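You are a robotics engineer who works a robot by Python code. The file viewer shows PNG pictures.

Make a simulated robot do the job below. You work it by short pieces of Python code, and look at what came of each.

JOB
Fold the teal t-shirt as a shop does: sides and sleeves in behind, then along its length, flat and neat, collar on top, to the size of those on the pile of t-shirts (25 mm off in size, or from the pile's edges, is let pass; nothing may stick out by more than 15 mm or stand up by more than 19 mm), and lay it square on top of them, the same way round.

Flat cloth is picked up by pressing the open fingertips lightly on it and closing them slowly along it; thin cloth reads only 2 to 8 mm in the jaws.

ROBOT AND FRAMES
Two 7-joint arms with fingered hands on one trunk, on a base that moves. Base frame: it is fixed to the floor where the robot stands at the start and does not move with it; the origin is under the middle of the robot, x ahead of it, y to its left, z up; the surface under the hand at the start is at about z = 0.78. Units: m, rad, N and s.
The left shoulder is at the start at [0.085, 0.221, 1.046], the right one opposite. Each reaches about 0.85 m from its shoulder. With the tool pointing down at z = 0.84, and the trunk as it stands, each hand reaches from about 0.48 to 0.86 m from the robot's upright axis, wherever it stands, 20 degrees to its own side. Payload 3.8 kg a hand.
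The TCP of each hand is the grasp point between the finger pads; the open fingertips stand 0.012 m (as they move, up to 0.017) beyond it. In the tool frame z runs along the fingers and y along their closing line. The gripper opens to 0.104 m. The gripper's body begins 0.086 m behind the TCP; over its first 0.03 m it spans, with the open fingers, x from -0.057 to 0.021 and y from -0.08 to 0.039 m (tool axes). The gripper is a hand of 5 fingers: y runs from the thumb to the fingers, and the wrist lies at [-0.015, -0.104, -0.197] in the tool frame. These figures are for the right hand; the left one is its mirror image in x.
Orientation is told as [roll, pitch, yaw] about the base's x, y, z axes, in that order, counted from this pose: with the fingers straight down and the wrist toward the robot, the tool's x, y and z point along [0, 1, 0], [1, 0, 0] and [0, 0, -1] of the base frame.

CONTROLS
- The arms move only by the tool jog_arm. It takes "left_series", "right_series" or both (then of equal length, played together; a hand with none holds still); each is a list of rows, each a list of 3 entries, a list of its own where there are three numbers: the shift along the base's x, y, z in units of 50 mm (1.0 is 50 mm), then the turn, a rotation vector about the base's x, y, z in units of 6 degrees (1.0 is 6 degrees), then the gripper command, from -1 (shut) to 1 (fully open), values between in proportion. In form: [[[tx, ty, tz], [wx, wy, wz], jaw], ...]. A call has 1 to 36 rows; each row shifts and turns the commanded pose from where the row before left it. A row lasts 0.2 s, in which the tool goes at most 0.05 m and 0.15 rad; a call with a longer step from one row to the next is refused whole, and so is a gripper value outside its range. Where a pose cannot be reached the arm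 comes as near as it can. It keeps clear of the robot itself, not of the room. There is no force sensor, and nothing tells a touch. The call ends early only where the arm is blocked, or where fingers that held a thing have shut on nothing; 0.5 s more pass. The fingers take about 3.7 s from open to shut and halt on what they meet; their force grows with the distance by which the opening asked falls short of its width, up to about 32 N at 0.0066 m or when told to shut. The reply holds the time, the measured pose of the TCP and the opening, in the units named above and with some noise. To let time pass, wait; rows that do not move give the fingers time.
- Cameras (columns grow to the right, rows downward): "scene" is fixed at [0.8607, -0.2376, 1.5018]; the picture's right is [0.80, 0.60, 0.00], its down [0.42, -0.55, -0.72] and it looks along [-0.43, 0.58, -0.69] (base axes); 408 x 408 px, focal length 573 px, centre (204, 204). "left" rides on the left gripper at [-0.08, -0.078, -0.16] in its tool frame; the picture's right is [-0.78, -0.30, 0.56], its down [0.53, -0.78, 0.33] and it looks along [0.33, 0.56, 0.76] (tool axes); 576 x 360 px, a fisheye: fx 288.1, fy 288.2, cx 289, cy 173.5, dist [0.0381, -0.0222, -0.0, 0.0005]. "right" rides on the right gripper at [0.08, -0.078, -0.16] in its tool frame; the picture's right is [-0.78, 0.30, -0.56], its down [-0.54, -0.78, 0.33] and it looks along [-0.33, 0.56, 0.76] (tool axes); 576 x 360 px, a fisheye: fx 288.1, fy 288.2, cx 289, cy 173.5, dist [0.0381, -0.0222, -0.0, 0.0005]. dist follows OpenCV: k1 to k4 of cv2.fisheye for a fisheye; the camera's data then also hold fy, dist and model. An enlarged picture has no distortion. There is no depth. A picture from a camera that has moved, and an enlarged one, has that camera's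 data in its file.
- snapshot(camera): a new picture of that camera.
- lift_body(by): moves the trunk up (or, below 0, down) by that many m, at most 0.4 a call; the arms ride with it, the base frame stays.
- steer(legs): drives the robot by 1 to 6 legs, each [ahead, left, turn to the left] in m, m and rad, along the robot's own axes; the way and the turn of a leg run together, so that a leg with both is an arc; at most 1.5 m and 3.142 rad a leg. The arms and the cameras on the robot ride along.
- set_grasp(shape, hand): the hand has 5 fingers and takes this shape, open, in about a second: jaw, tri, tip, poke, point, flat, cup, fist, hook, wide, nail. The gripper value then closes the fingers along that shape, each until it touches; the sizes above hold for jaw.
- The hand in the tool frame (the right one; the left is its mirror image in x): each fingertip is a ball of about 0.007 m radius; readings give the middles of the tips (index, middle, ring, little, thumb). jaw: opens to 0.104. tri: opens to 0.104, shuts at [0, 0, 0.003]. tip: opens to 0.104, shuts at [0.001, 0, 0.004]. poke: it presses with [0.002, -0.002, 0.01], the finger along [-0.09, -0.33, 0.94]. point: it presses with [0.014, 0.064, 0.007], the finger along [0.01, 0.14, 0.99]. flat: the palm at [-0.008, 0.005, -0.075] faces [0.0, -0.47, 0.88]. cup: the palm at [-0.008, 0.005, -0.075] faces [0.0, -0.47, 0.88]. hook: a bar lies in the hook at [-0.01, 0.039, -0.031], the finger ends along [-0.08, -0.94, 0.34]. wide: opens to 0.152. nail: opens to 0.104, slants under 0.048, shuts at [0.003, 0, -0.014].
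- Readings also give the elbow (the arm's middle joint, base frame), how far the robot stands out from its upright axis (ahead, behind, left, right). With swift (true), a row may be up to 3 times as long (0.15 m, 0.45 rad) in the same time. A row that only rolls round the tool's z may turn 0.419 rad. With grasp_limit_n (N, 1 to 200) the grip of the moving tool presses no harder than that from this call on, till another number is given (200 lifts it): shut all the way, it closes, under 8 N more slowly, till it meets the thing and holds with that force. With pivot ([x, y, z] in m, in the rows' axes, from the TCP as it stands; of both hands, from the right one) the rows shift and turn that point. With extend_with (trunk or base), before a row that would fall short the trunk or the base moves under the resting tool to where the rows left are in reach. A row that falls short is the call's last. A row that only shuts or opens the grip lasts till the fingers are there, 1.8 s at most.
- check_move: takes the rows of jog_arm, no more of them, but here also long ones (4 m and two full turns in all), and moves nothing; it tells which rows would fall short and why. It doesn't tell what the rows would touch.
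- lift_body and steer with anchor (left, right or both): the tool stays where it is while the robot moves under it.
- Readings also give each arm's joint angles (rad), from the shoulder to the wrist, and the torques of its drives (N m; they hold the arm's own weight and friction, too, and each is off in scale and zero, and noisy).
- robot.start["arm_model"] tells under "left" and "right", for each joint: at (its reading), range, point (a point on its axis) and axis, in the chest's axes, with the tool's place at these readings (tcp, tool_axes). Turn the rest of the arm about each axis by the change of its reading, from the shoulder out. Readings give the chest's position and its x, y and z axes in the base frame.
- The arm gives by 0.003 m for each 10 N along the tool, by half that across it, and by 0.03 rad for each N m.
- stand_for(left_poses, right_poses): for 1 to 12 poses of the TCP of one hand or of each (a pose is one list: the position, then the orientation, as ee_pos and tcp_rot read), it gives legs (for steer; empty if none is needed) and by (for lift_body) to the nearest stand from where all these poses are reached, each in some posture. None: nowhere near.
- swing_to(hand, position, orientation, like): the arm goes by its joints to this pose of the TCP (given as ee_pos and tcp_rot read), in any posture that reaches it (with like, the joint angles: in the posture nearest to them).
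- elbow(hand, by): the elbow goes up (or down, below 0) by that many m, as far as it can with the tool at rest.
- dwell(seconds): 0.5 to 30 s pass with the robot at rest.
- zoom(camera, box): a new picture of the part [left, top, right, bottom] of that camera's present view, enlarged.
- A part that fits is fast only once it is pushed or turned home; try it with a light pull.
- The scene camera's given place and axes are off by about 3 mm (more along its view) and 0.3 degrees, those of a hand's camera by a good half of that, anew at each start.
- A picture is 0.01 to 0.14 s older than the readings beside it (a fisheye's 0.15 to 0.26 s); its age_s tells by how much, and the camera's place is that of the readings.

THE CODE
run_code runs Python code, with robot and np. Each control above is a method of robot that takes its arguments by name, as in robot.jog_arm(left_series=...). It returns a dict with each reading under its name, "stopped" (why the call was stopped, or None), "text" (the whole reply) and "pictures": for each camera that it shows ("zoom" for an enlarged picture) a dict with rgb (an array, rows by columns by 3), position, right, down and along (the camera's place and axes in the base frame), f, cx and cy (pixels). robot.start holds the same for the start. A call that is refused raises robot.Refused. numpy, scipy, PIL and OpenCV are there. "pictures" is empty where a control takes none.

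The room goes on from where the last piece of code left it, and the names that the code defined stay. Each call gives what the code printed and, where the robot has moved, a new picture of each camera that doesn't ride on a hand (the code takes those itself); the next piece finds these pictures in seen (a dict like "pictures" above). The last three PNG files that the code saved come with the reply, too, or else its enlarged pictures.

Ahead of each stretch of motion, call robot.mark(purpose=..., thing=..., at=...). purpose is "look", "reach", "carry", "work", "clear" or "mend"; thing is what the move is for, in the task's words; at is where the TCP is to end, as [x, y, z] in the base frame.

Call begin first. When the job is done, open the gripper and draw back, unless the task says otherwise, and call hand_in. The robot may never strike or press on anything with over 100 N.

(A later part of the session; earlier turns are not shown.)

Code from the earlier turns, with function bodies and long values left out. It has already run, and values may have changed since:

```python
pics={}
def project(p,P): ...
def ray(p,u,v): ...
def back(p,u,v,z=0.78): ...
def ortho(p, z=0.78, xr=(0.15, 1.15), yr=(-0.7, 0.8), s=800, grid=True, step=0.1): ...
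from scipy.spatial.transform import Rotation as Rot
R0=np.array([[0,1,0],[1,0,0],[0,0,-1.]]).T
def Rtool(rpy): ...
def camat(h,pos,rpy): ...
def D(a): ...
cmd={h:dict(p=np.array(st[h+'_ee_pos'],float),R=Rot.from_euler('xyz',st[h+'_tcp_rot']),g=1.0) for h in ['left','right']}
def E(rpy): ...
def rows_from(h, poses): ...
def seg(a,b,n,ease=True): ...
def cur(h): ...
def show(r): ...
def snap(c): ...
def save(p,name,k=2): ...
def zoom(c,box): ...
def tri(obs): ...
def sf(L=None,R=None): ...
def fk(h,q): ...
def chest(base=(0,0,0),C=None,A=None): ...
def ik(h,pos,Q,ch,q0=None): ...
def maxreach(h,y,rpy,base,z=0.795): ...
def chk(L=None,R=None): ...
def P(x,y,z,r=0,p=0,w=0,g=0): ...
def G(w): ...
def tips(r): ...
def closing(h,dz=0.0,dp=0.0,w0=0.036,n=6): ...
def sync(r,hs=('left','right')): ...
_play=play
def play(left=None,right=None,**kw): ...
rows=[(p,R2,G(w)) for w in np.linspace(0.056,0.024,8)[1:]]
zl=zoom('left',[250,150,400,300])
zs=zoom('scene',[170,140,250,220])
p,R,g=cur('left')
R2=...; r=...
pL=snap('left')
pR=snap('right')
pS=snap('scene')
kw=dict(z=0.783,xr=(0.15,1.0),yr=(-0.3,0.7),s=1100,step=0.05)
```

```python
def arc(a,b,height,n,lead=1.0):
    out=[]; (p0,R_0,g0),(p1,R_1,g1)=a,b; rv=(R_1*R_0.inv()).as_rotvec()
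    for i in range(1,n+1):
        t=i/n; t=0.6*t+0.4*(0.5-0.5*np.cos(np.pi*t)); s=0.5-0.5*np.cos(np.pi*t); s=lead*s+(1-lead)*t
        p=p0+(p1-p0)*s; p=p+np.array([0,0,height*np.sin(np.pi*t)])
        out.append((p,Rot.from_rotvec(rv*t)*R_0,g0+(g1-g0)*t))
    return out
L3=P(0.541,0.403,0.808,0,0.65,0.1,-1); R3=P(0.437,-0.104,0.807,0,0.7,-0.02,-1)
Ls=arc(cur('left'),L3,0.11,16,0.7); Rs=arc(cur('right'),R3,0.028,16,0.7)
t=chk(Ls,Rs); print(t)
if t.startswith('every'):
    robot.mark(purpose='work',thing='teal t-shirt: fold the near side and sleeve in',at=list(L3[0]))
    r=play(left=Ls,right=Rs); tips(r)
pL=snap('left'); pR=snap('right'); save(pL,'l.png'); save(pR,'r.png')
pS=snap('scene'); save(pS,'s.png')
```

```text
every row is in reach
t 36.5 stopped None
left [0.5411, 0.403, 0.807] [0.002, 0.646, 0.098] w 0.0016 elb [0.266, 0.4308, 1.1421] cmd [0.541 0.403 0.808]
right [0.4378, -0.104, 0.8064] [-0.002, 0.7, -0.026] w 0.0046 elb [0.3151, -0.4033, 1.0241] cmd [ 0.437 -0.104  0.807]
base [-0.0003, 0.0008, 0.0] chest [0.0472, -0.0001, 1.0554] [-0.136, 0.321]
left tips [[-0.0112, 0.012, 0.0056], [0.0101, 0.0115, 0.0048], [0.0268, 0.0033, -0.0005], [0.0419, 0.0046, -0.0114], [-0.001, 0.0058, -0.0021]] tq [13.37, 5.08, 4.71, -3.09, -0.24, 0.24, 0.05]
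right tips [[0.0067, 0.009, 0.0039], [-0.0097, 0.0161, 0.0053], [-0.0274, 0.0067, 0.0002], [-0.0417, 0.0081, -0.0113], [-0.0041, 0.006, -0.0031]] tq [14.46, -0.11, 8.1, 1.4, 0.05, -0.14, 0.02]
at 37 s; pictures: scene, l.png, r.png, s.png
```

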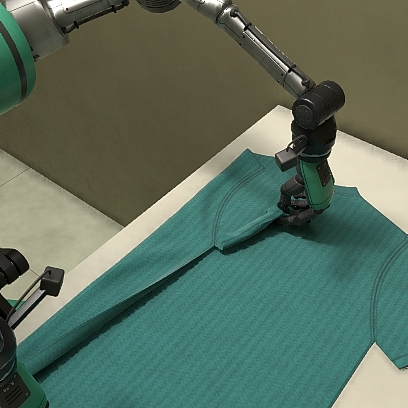

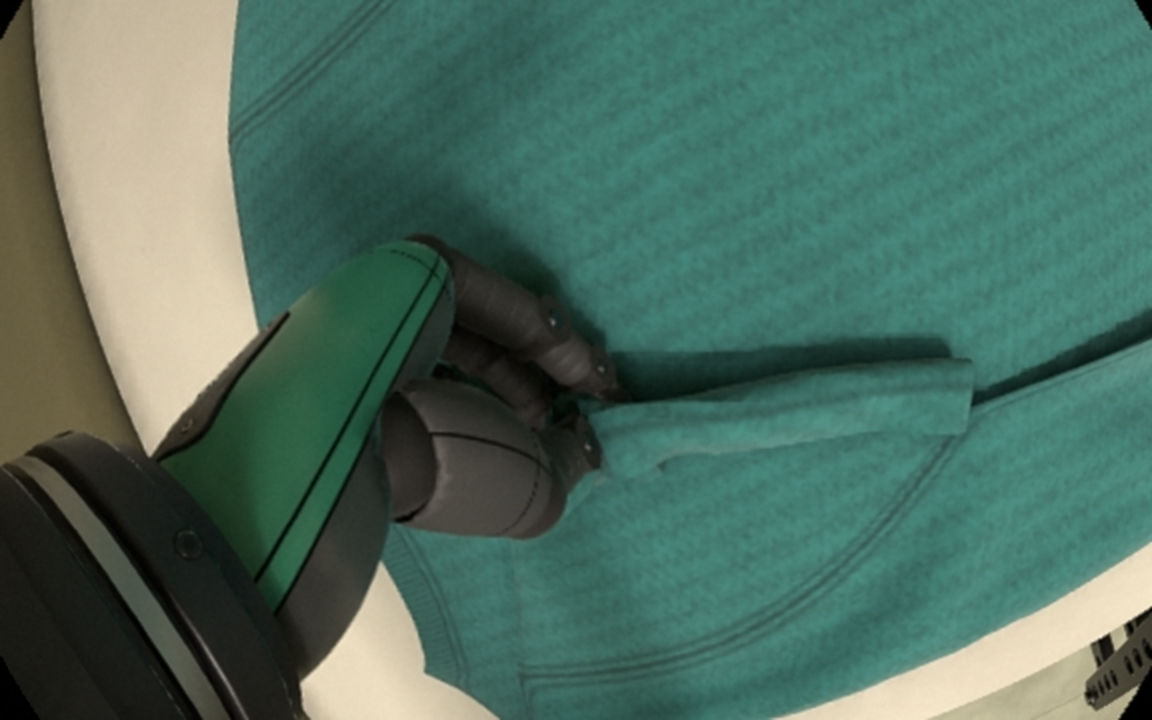

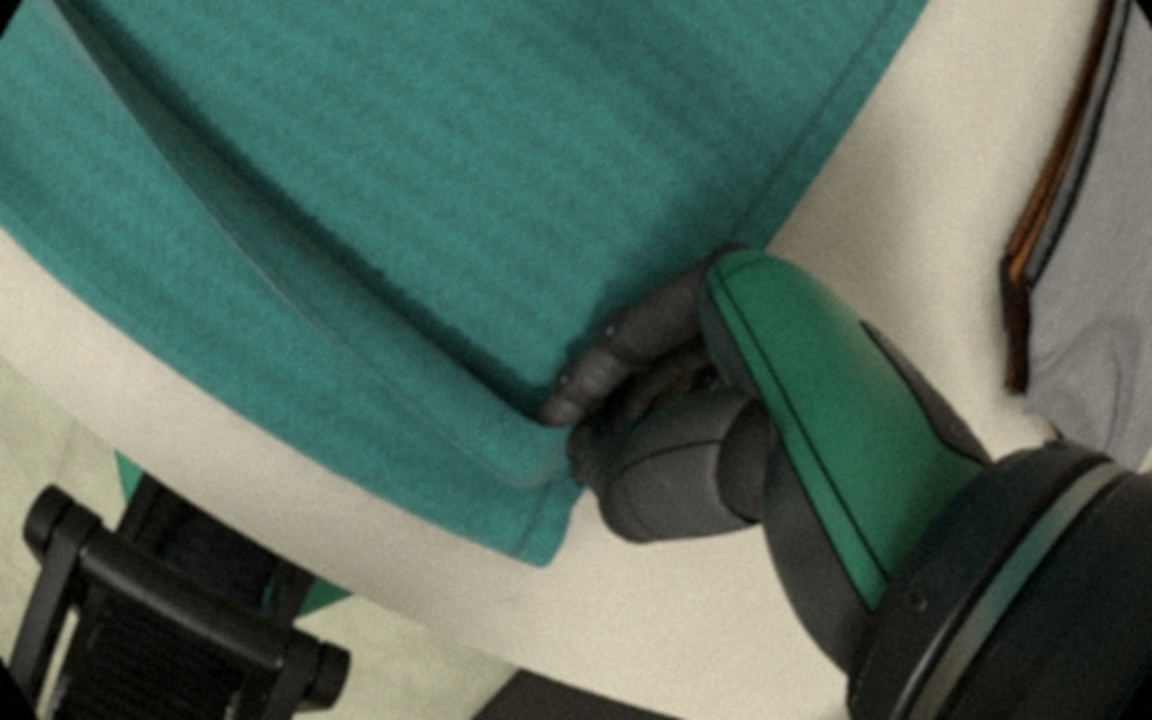

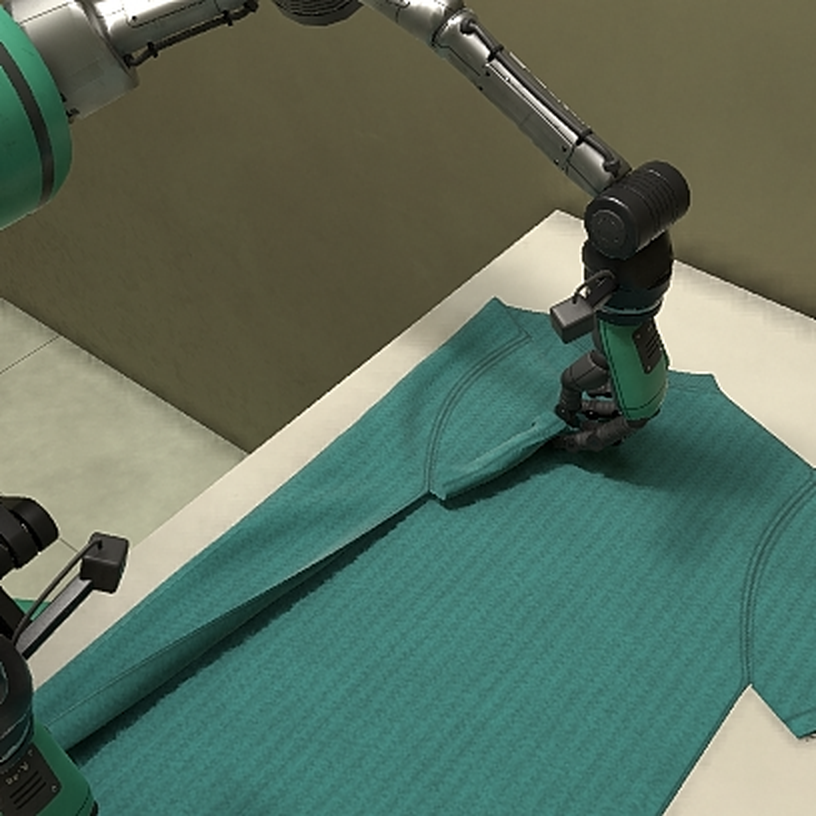

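```python
kw=dict(z=0.787,xr=(0.3,0.85),yr=(-0.2,0.65),s=1400,step=0.05)
ortho(pS,**kw).save('s.png'); ortho(pL,**kw).save('l.png'); ortho(pR,**kw).save('r.png')
```

```text
at 37 s; pictures: s.png, l.png, r.png
```

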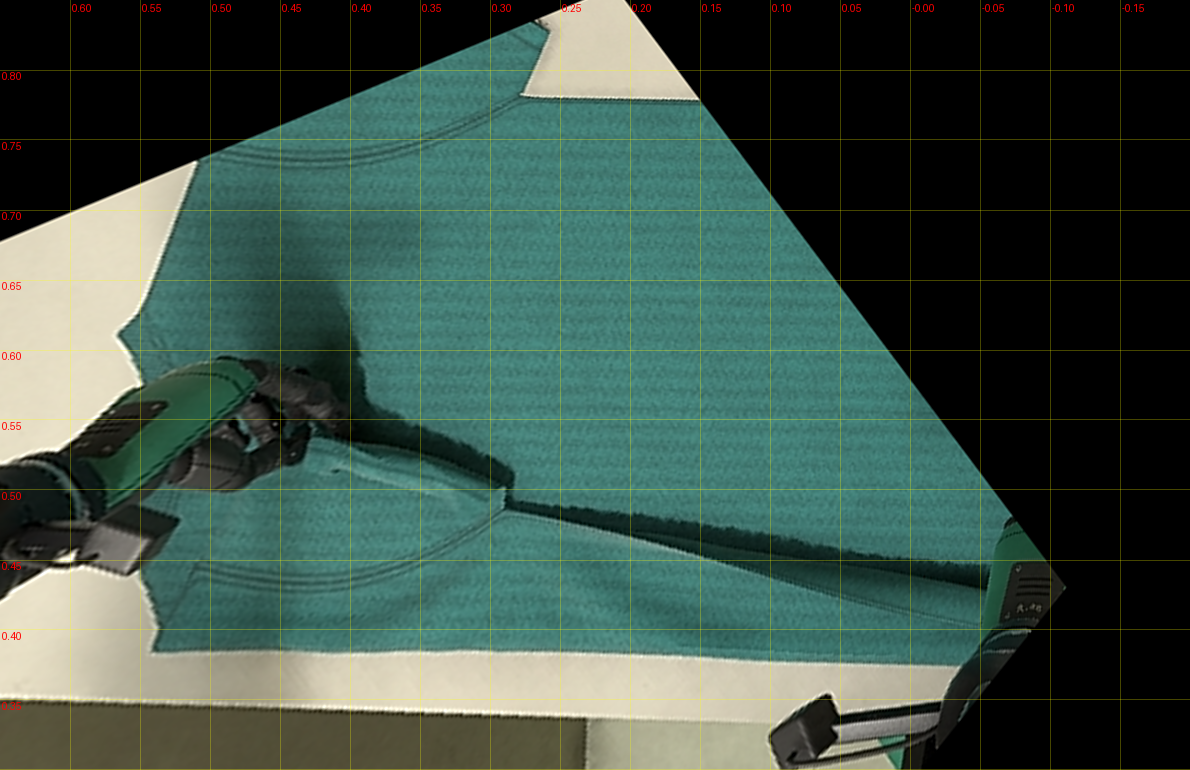

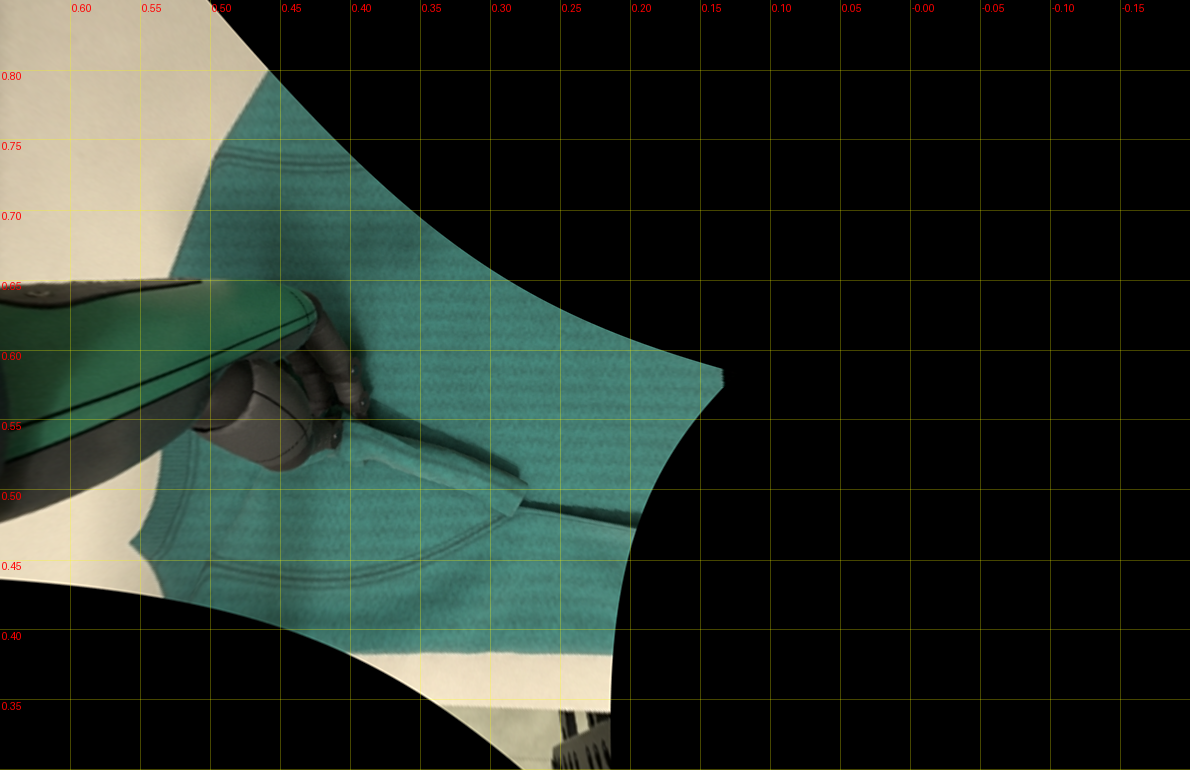

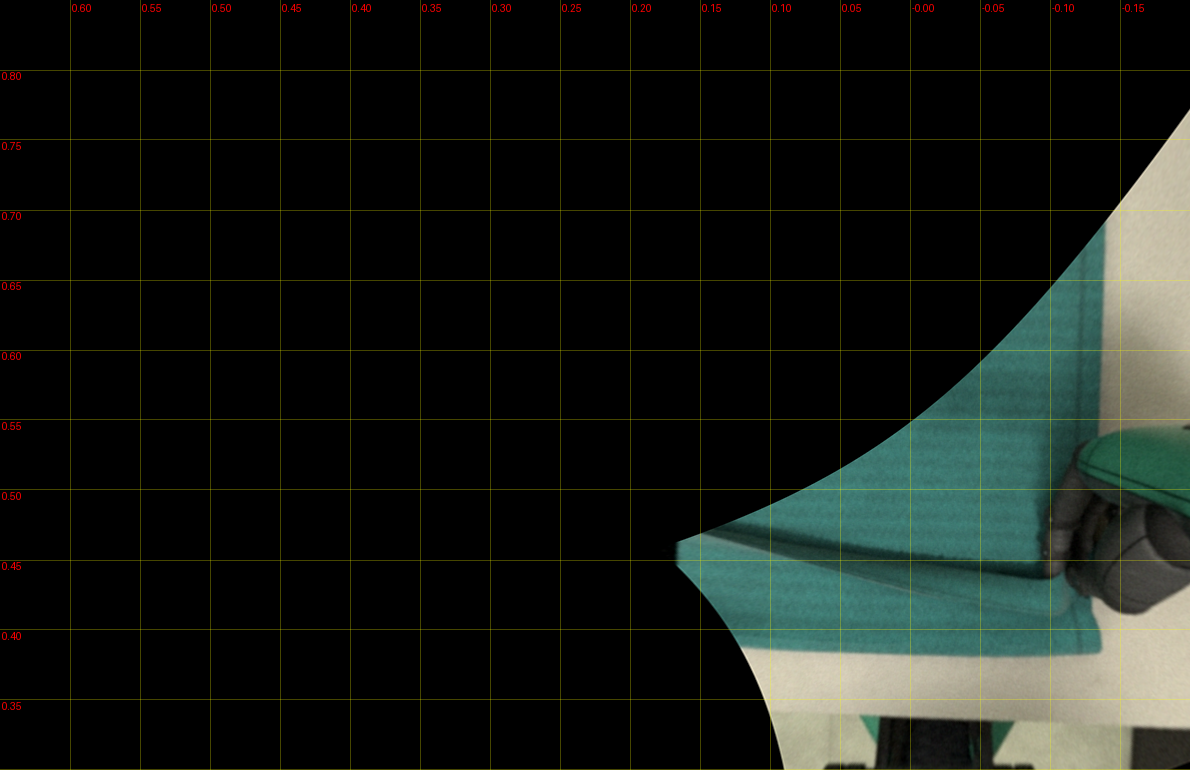

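```python
L4=P(0.561,0.403,0.808,0,0.65,0.1,-1); R4=P(0.457,-0.104,0.807,0,0.7,-0.02,-1)
L5=P(0.585,0.403,0.813,0,0.3,0.1,G(0.05)); R5=P(0.481,-0.104,0.813,0,0.3,-0.02,G(0.05))
r=play(left=seg(cur('left'),L4,3),right=seg(cur('right'),R4,3),quiet=True)
robot.mark(purpose='clear',thing='near side of the teal t-shirt',at=list(L5[0]))
def release(a,b,n):
    out=seg(a,b,n,False)
    ws=np.linspace(0.016,(b[2]+1)*0.052,n)
    # the fingers open first, the hand follows
    s=[a]+out[:-2]+[b]
    return [(p,R,G(w)) for (p,R,_),w in zip(s,ws)]
r=play(left=release(L4,L5,9),right=release(R4,R5,9)); tips(r)
pL=snap('left'); pR=snap('right'); save(pL,'l.png'); save(pR,'r.png')
pS=snap('scene'); save(pS,'s.png')
```

```text
t 41.0 stopped None
left [0.5848, 0.4034, 0.8115] [0.002, 0.296, 0.096] w 0.0476 elb [0.2361, 0.4498, 1.1499] cmd [0.585 0.403 0.813]
right [0.4817, -0.1041, 0.8127] [-0.002, 0.3, -0.019] w 0.048 elb [0.303, -0.4181, 1.031] cmd [ 0.481 -0.104  0.813]
base [-0.0004, 0.0008, 0.0] chest [0.0471, -0.0, 1.0552] [-0.136, 0.321]
left tips [[-0.0052, 0.0319, 0.0042], [0.011, 0.0328, 0.0043], [0.0274, 0.0318, 0.0007], [0.0435, 0.0342, -0.0123], [0.0015, -0.0321, 0.0028]] tq [12.55, 6.87, 5.76, -2.68, -0.2, 0.55, 0.01]
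right tips [[0.0068, 0.0314, 0.0038], [-0.0112, 0.0319, 0.0039], [-0.0285, 0.0322, 0.0004], [-0.043, 0.0354, -0.0117], [-0.0013, -0.033, 0.0043]] tq [13.5, -0.13, 8.24, 0.76, -0.38, -0.33, -0.05]
at 41 s; pictures: scene, l.png, r.png, s.png
```

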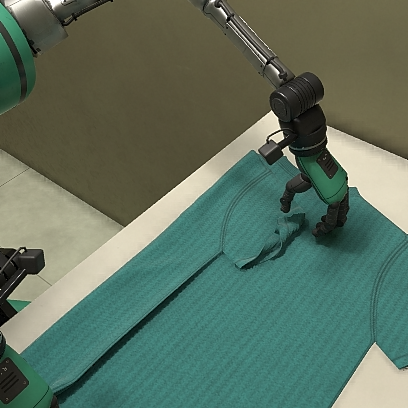

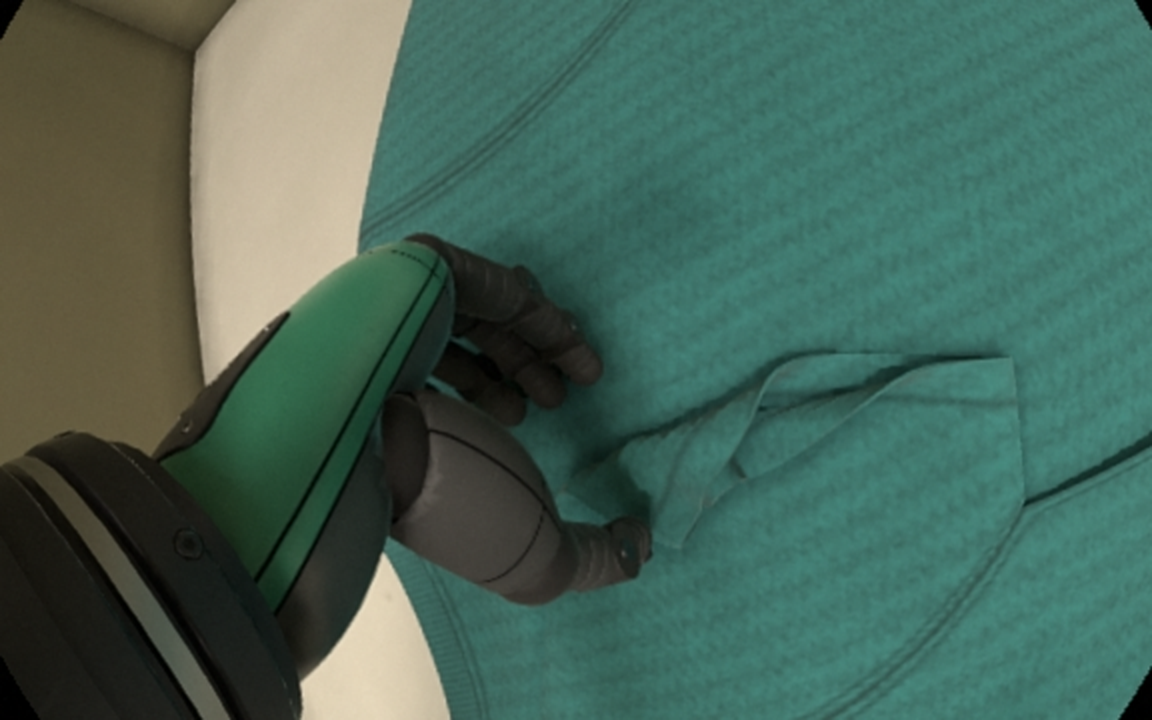

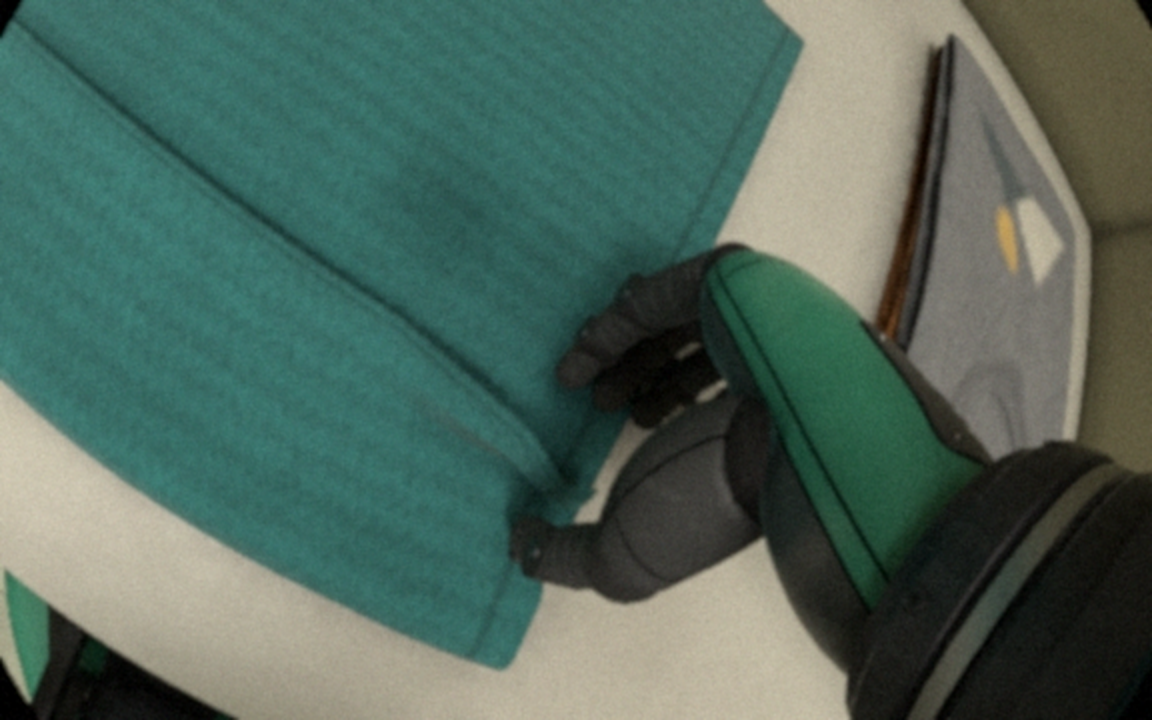

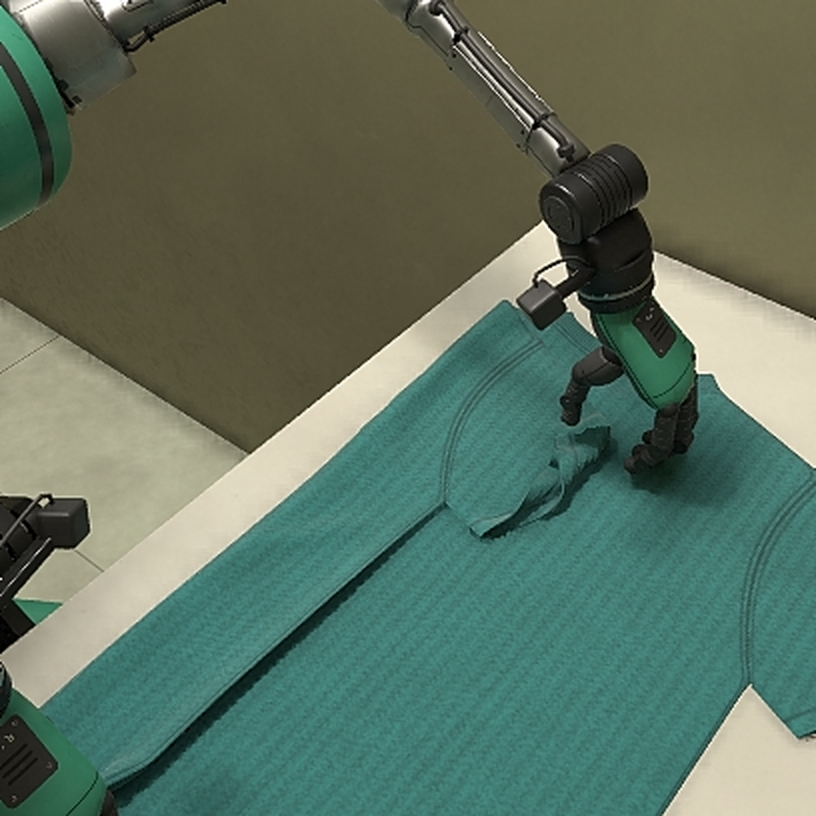

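```python
zl=zoom('left',[260,140,460,340]); save(zl,'l.png',2)
zr=zoom('right',[200,190,320,310]); save(zr,'r.png',2)
zs=zoom('scene',[230,190,330,290]); save(zs,'s.png',2)
```

```text
at 41 s; pictures: l.png, r.png, s.png
```

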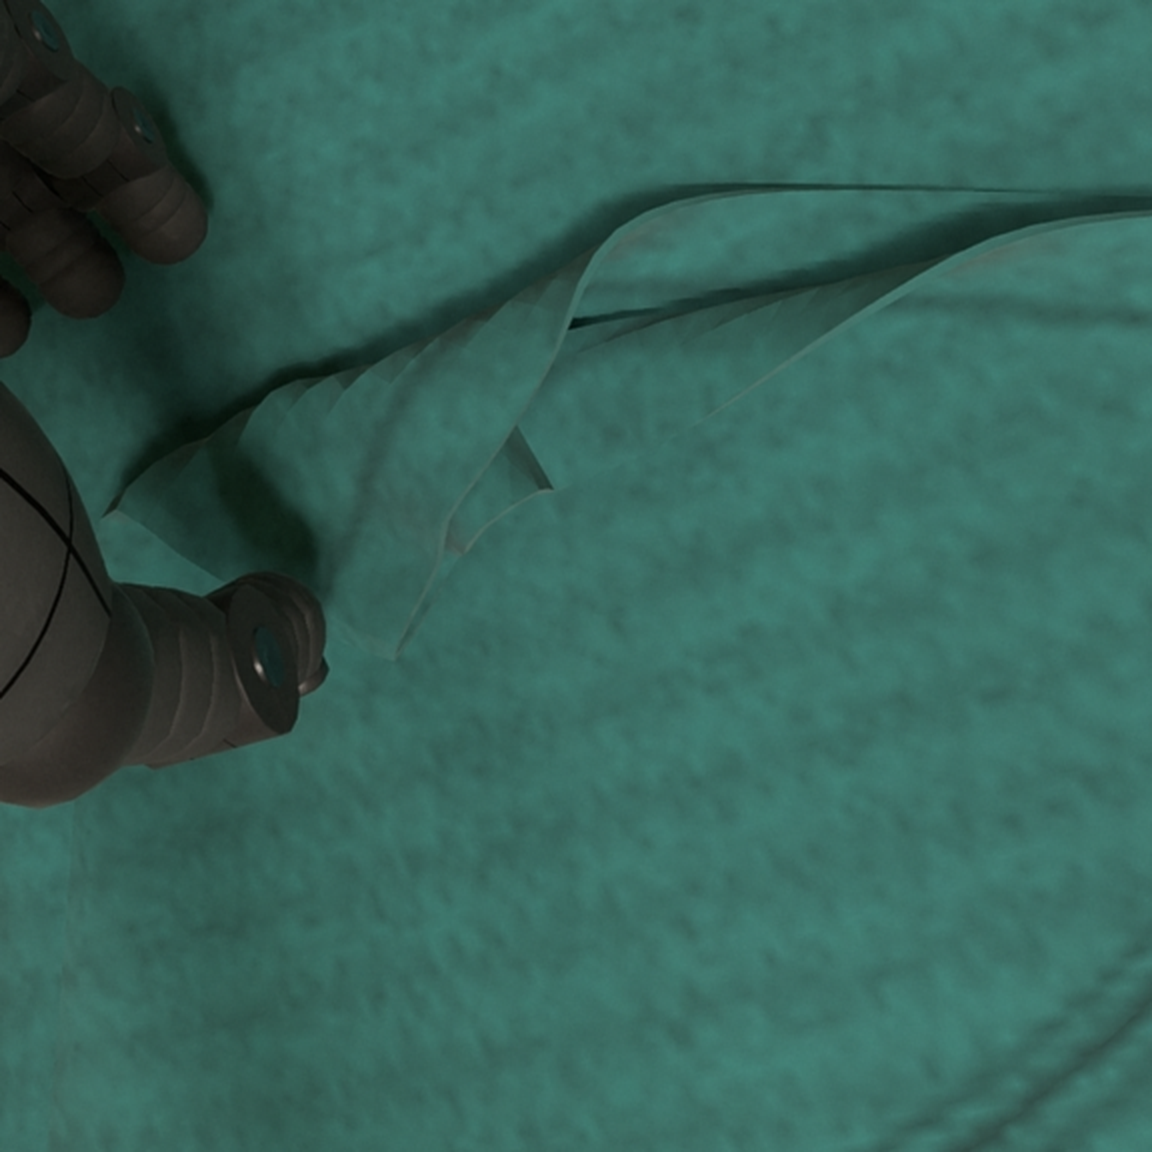

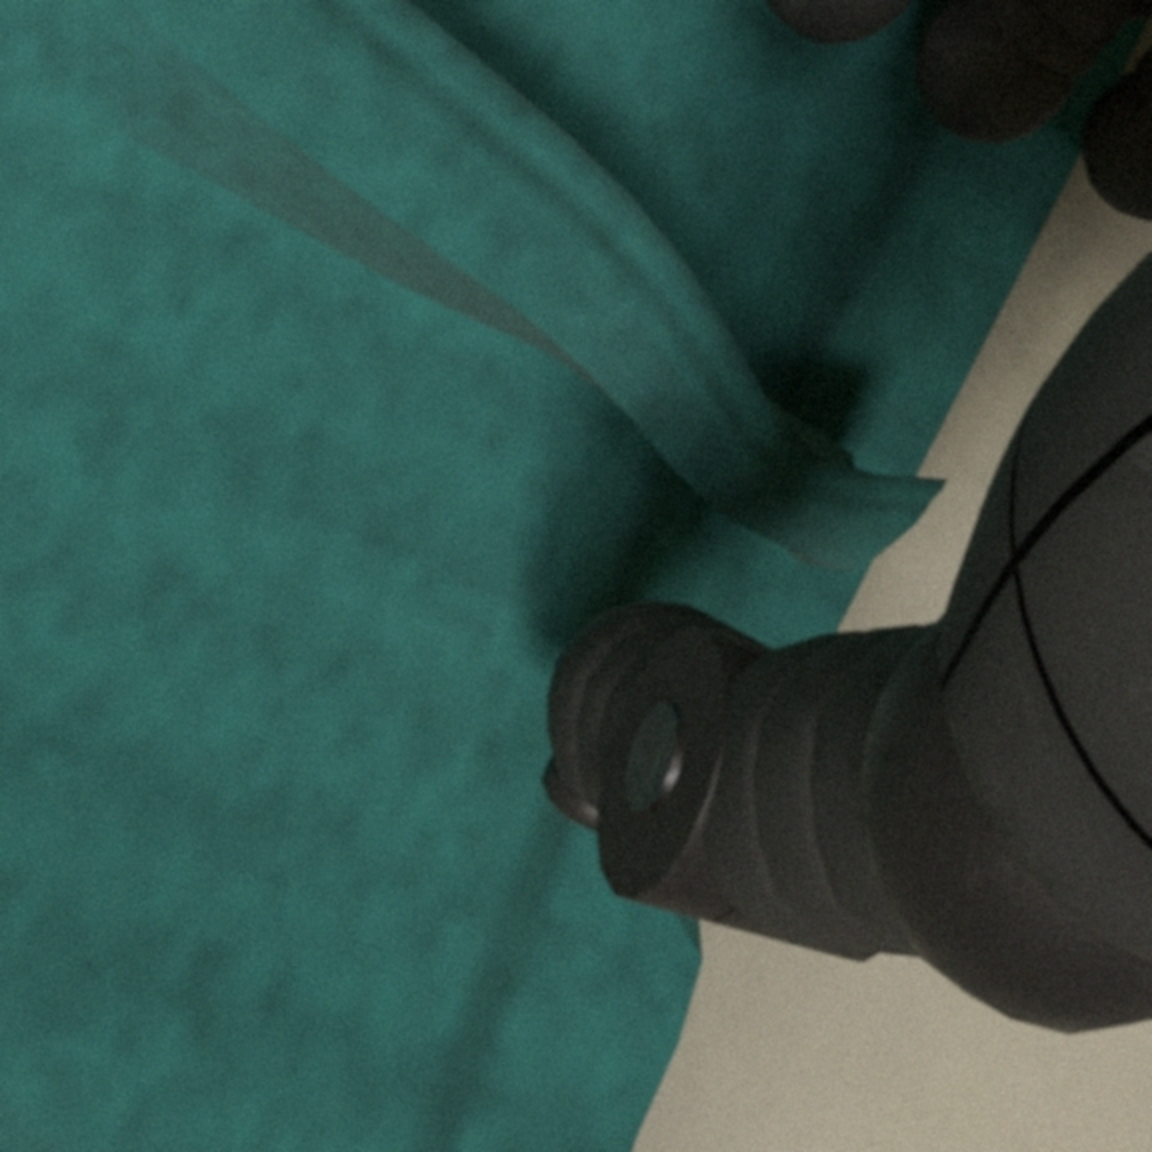

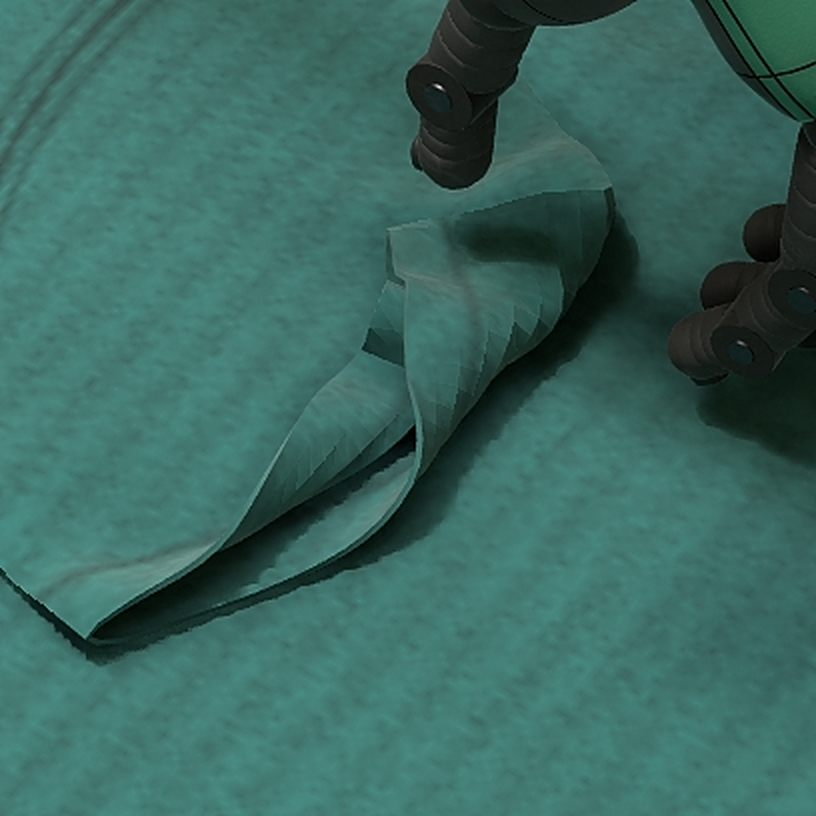

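```python
ortho(zl,z=0.795,xr=(0.48,0.68),yr=(0.25,0.5),s=4000,step=0.02).save('l.png')
ortho(zs,z=0.795,xr=(0.48,0.68),yr=(0.25,0.5),s=4000,step=0.02).save('s.png')
ortho(zr,z=0.79,xr=(0.38,0.56),yr=(-0.18,0.02),s=4000,step=0.02).save('r.png')
```

```text
at 41 s; pictures: l.png, s.png, r.png
```

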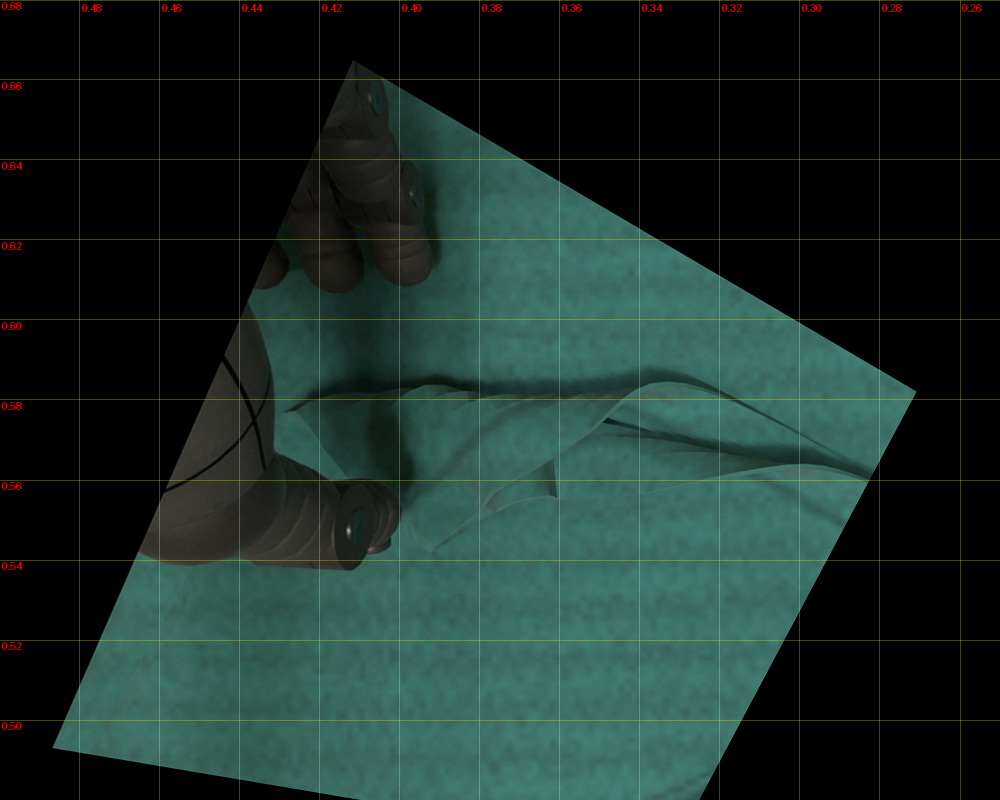

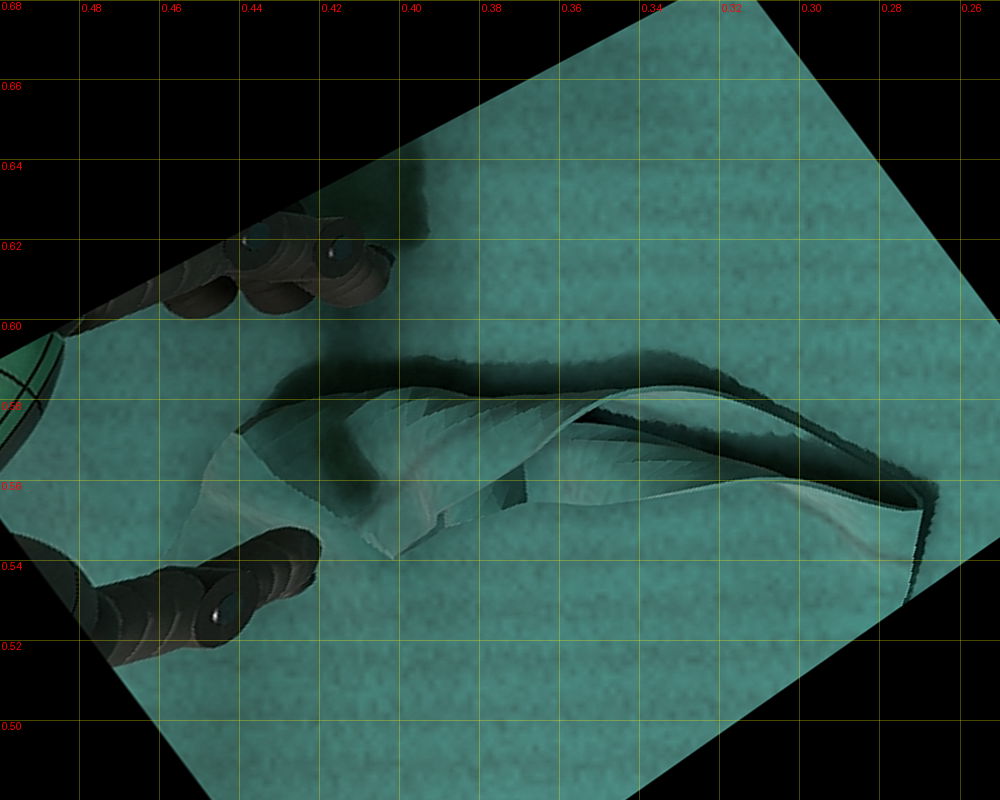

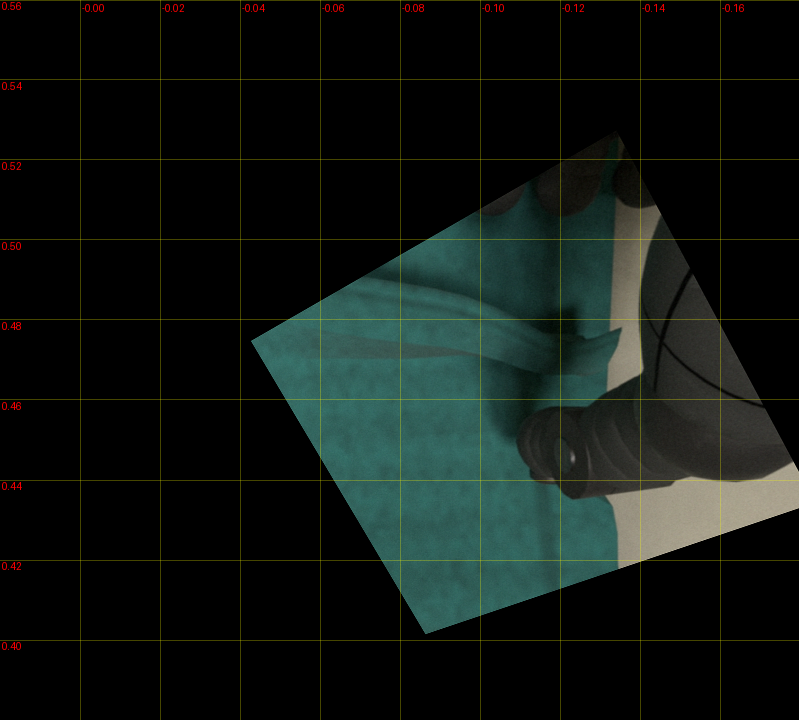

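```python
print(tri([(zl,397/2,657/2),(zs,388/2,229/2)]), tri([(zl,105/2,515/2),(zs,611/2,188/2)]))
def thumb_pose(x,y,z,pit,yaw,w=0.05,roll=0):
    Q=E([roll,pit,yaw]); t=Q.as_matrix()@R0@np.array([0,-(w/2+0.007),0.003])
    return (np.array([x,y,z])-t,Q,G(w))
a=thumb_pose(0.530,0.394,0.810,0.0,0.05); b=thumb_pose(0.532,0.394,0.7975,-0.15,0.05); c=thumb_pose(0.635,0.398,0.7965,-0.18,0.05); d=thumb_pose(0.68,0.398,0.86,-0.1,0.0)
Ls=seg(cur('left'),a,3)+seg(a,b,2)+seg(b,c,9,False)+seg(c,d,3)
a=thumb_pose(0.445,-0.112,0.810,0.0,-0.02); b=thumb_pose(0.450,-0.114,0.7985,-0.15,-0.02); c=thumb_pose(0.52,-0.114,0.7975,-0.18,-0.02); d=thumb_pose(0.565,-0.112,0.86,-0.1,-0.02)
Rs=seg(cur('right'),a,3)+seg(a,b,2)+seg(b,c,9,False)+seg(c,d,3)
t=chk(Ls,Rs); print(t)
if t.startswith('every'):
    robot.mark(purpose='work',thing='teal t-shirt: stroke the folded edge flat',at=list(Ls[-1][0]))
    r=play(left=Ls,right=Rs)
pL=snap('left'); pR=snap('right'); pS=snap('scene')
zs=zoom('scene',[200,140,400,340]); save(zs,'s.png',2)
kw=dict(z=0.787,xr=(0.3,0.95),yr=(-0.2,0.65),s=1400,step=0.05)
ortho(pS,**kw).save('so.png'); ortho(pR,**kw).save('r.png')
```

```text
(array([0.5454, 0.3873, 0.8098]), [0.0019, 0.0019]) (array([0.5778, 0.4214, 0.8122]), [0.003, 0.003])
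every row is in reach
t 45.0 stopped None
left [0.7114, 0.3976, 0.8646] [0.0, -0.103, -0.003] w 0.0476 elb [0.2709, 0.4282, 1.141] cmd [0.7115 0.398  0.8662]
right [0.5969, -0.1122, 0.8657] [0.002, -0.101, -0.017] w 0.049 elb [0.309, -0.411, 1.0461] cmd [ 0.5965 -0.1126  0.8662]
base [-0.0004, 0.0008, 0.0] chest [0.0471, 0.0001, 1.0555] [-0.136, 0.321]
at 45 s; pictures: scene, s.png, so.png, r.png
```

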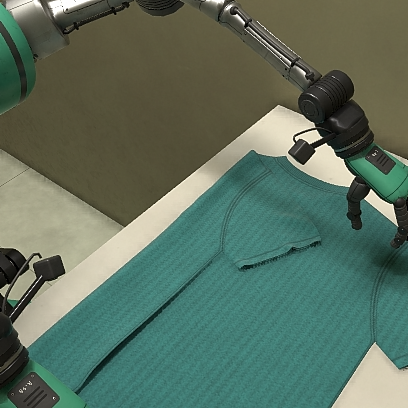

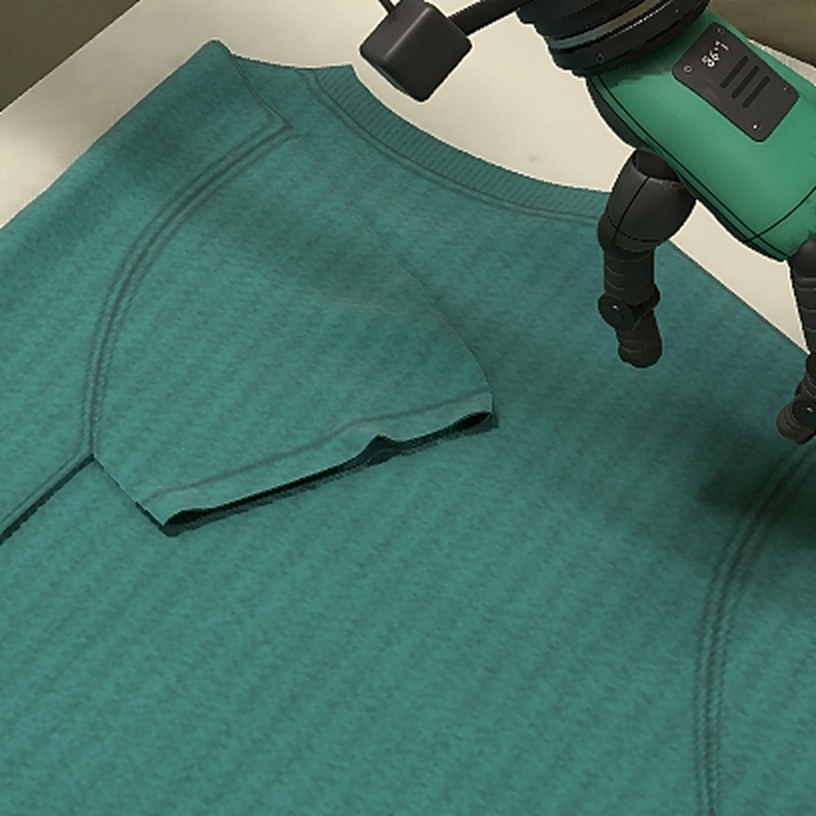

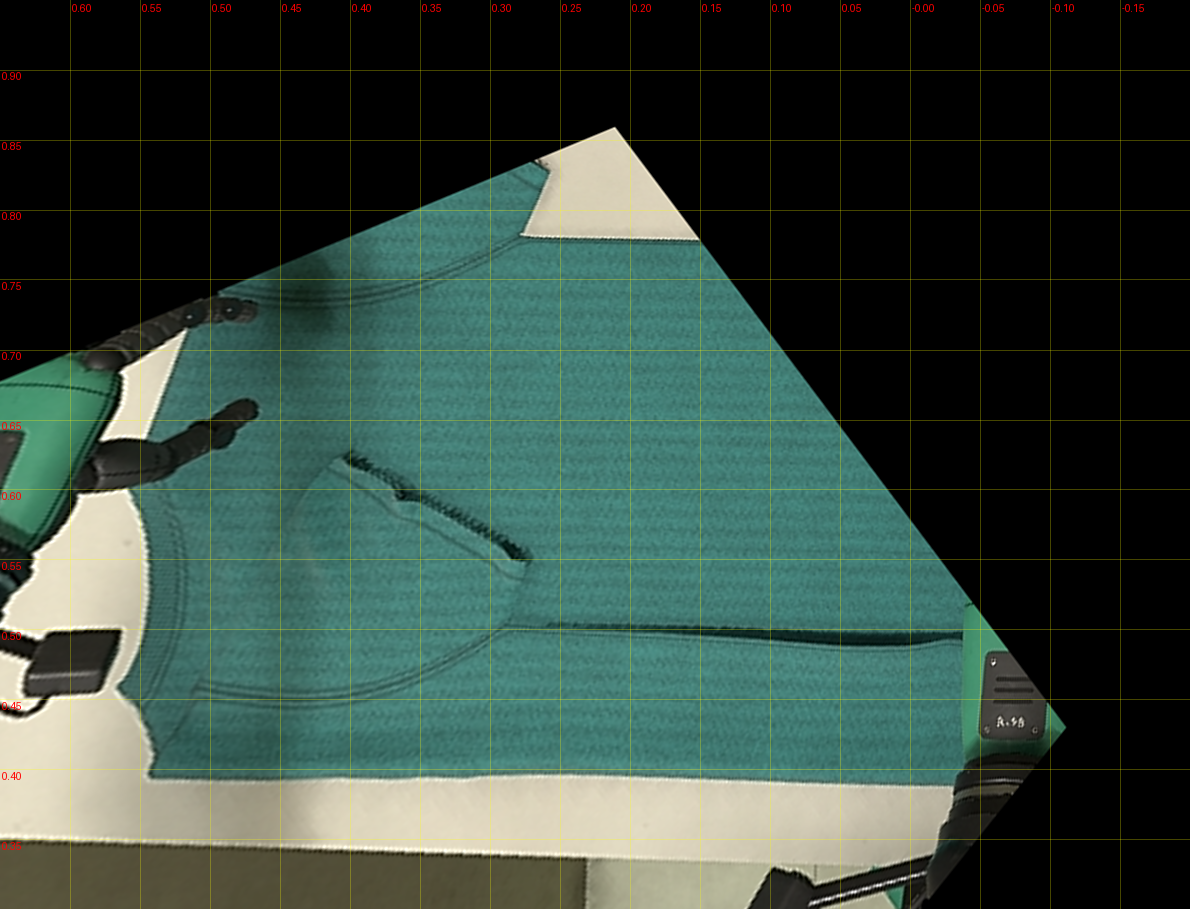

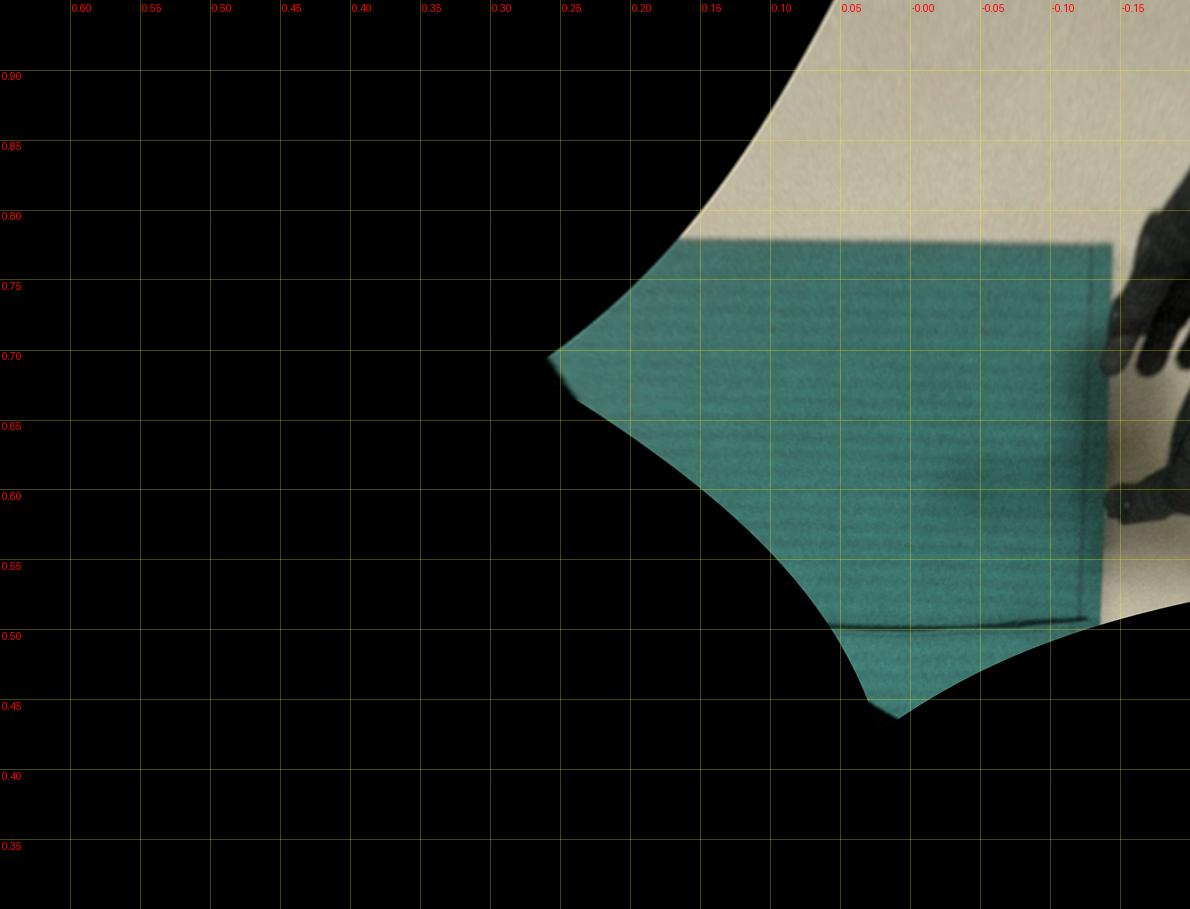

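```python
c30=camat('right',[0.3323,-0.1031,0.8111],[0,0.503,-0.04]); c37=camat('right',[0.4378,-0.104,0.8064],[-0.002,0.7,-0.026])
l30=camat('left',[0.235,0.405,0.8139],[-0.251,0.297,-0.204])
print('knob L',tri([(c30,45/2,460/2),(c37,48/2,515/2)]))
print('knob R',tri([(c30,372/2,645/2),(c37,328/2,675/2)]))
print('knob L front',tri([(c30,48/2,424/2),(c37,52/2,486/2)]))
ortho(pL,z=0.783,xr=(0.5,1.0),yr=(0.1,0.65),s=1800,step=0.05).save('l.png'); save(pL,'l2.png')
print(sf([[0.868,0.39,0.795,0,0,0.15],[0.49,0.39,0.81,0,-0.3,0]],[[0.742,-0.125,0.795,0,0,0],[0.61,-0.12,0.81,0,-0.5,0]]))
```

```text
knob L (array([0.1512, 0.1164, 0.6534]), [0.0004, 0.0004])
knob R (array([ 0.1468, -0.1253,  0.653 ]), [0.0, 0.0])
knob L front (array([0.1694, 0.1245, 0.6441]), [0.0015, 0.0015])
legs: [[0.15, 0.0, 0.0], [0.0, 0.0, -0.524]]
by: 0.0
at 45 s; pictures: scene, l.png, l2.png
```

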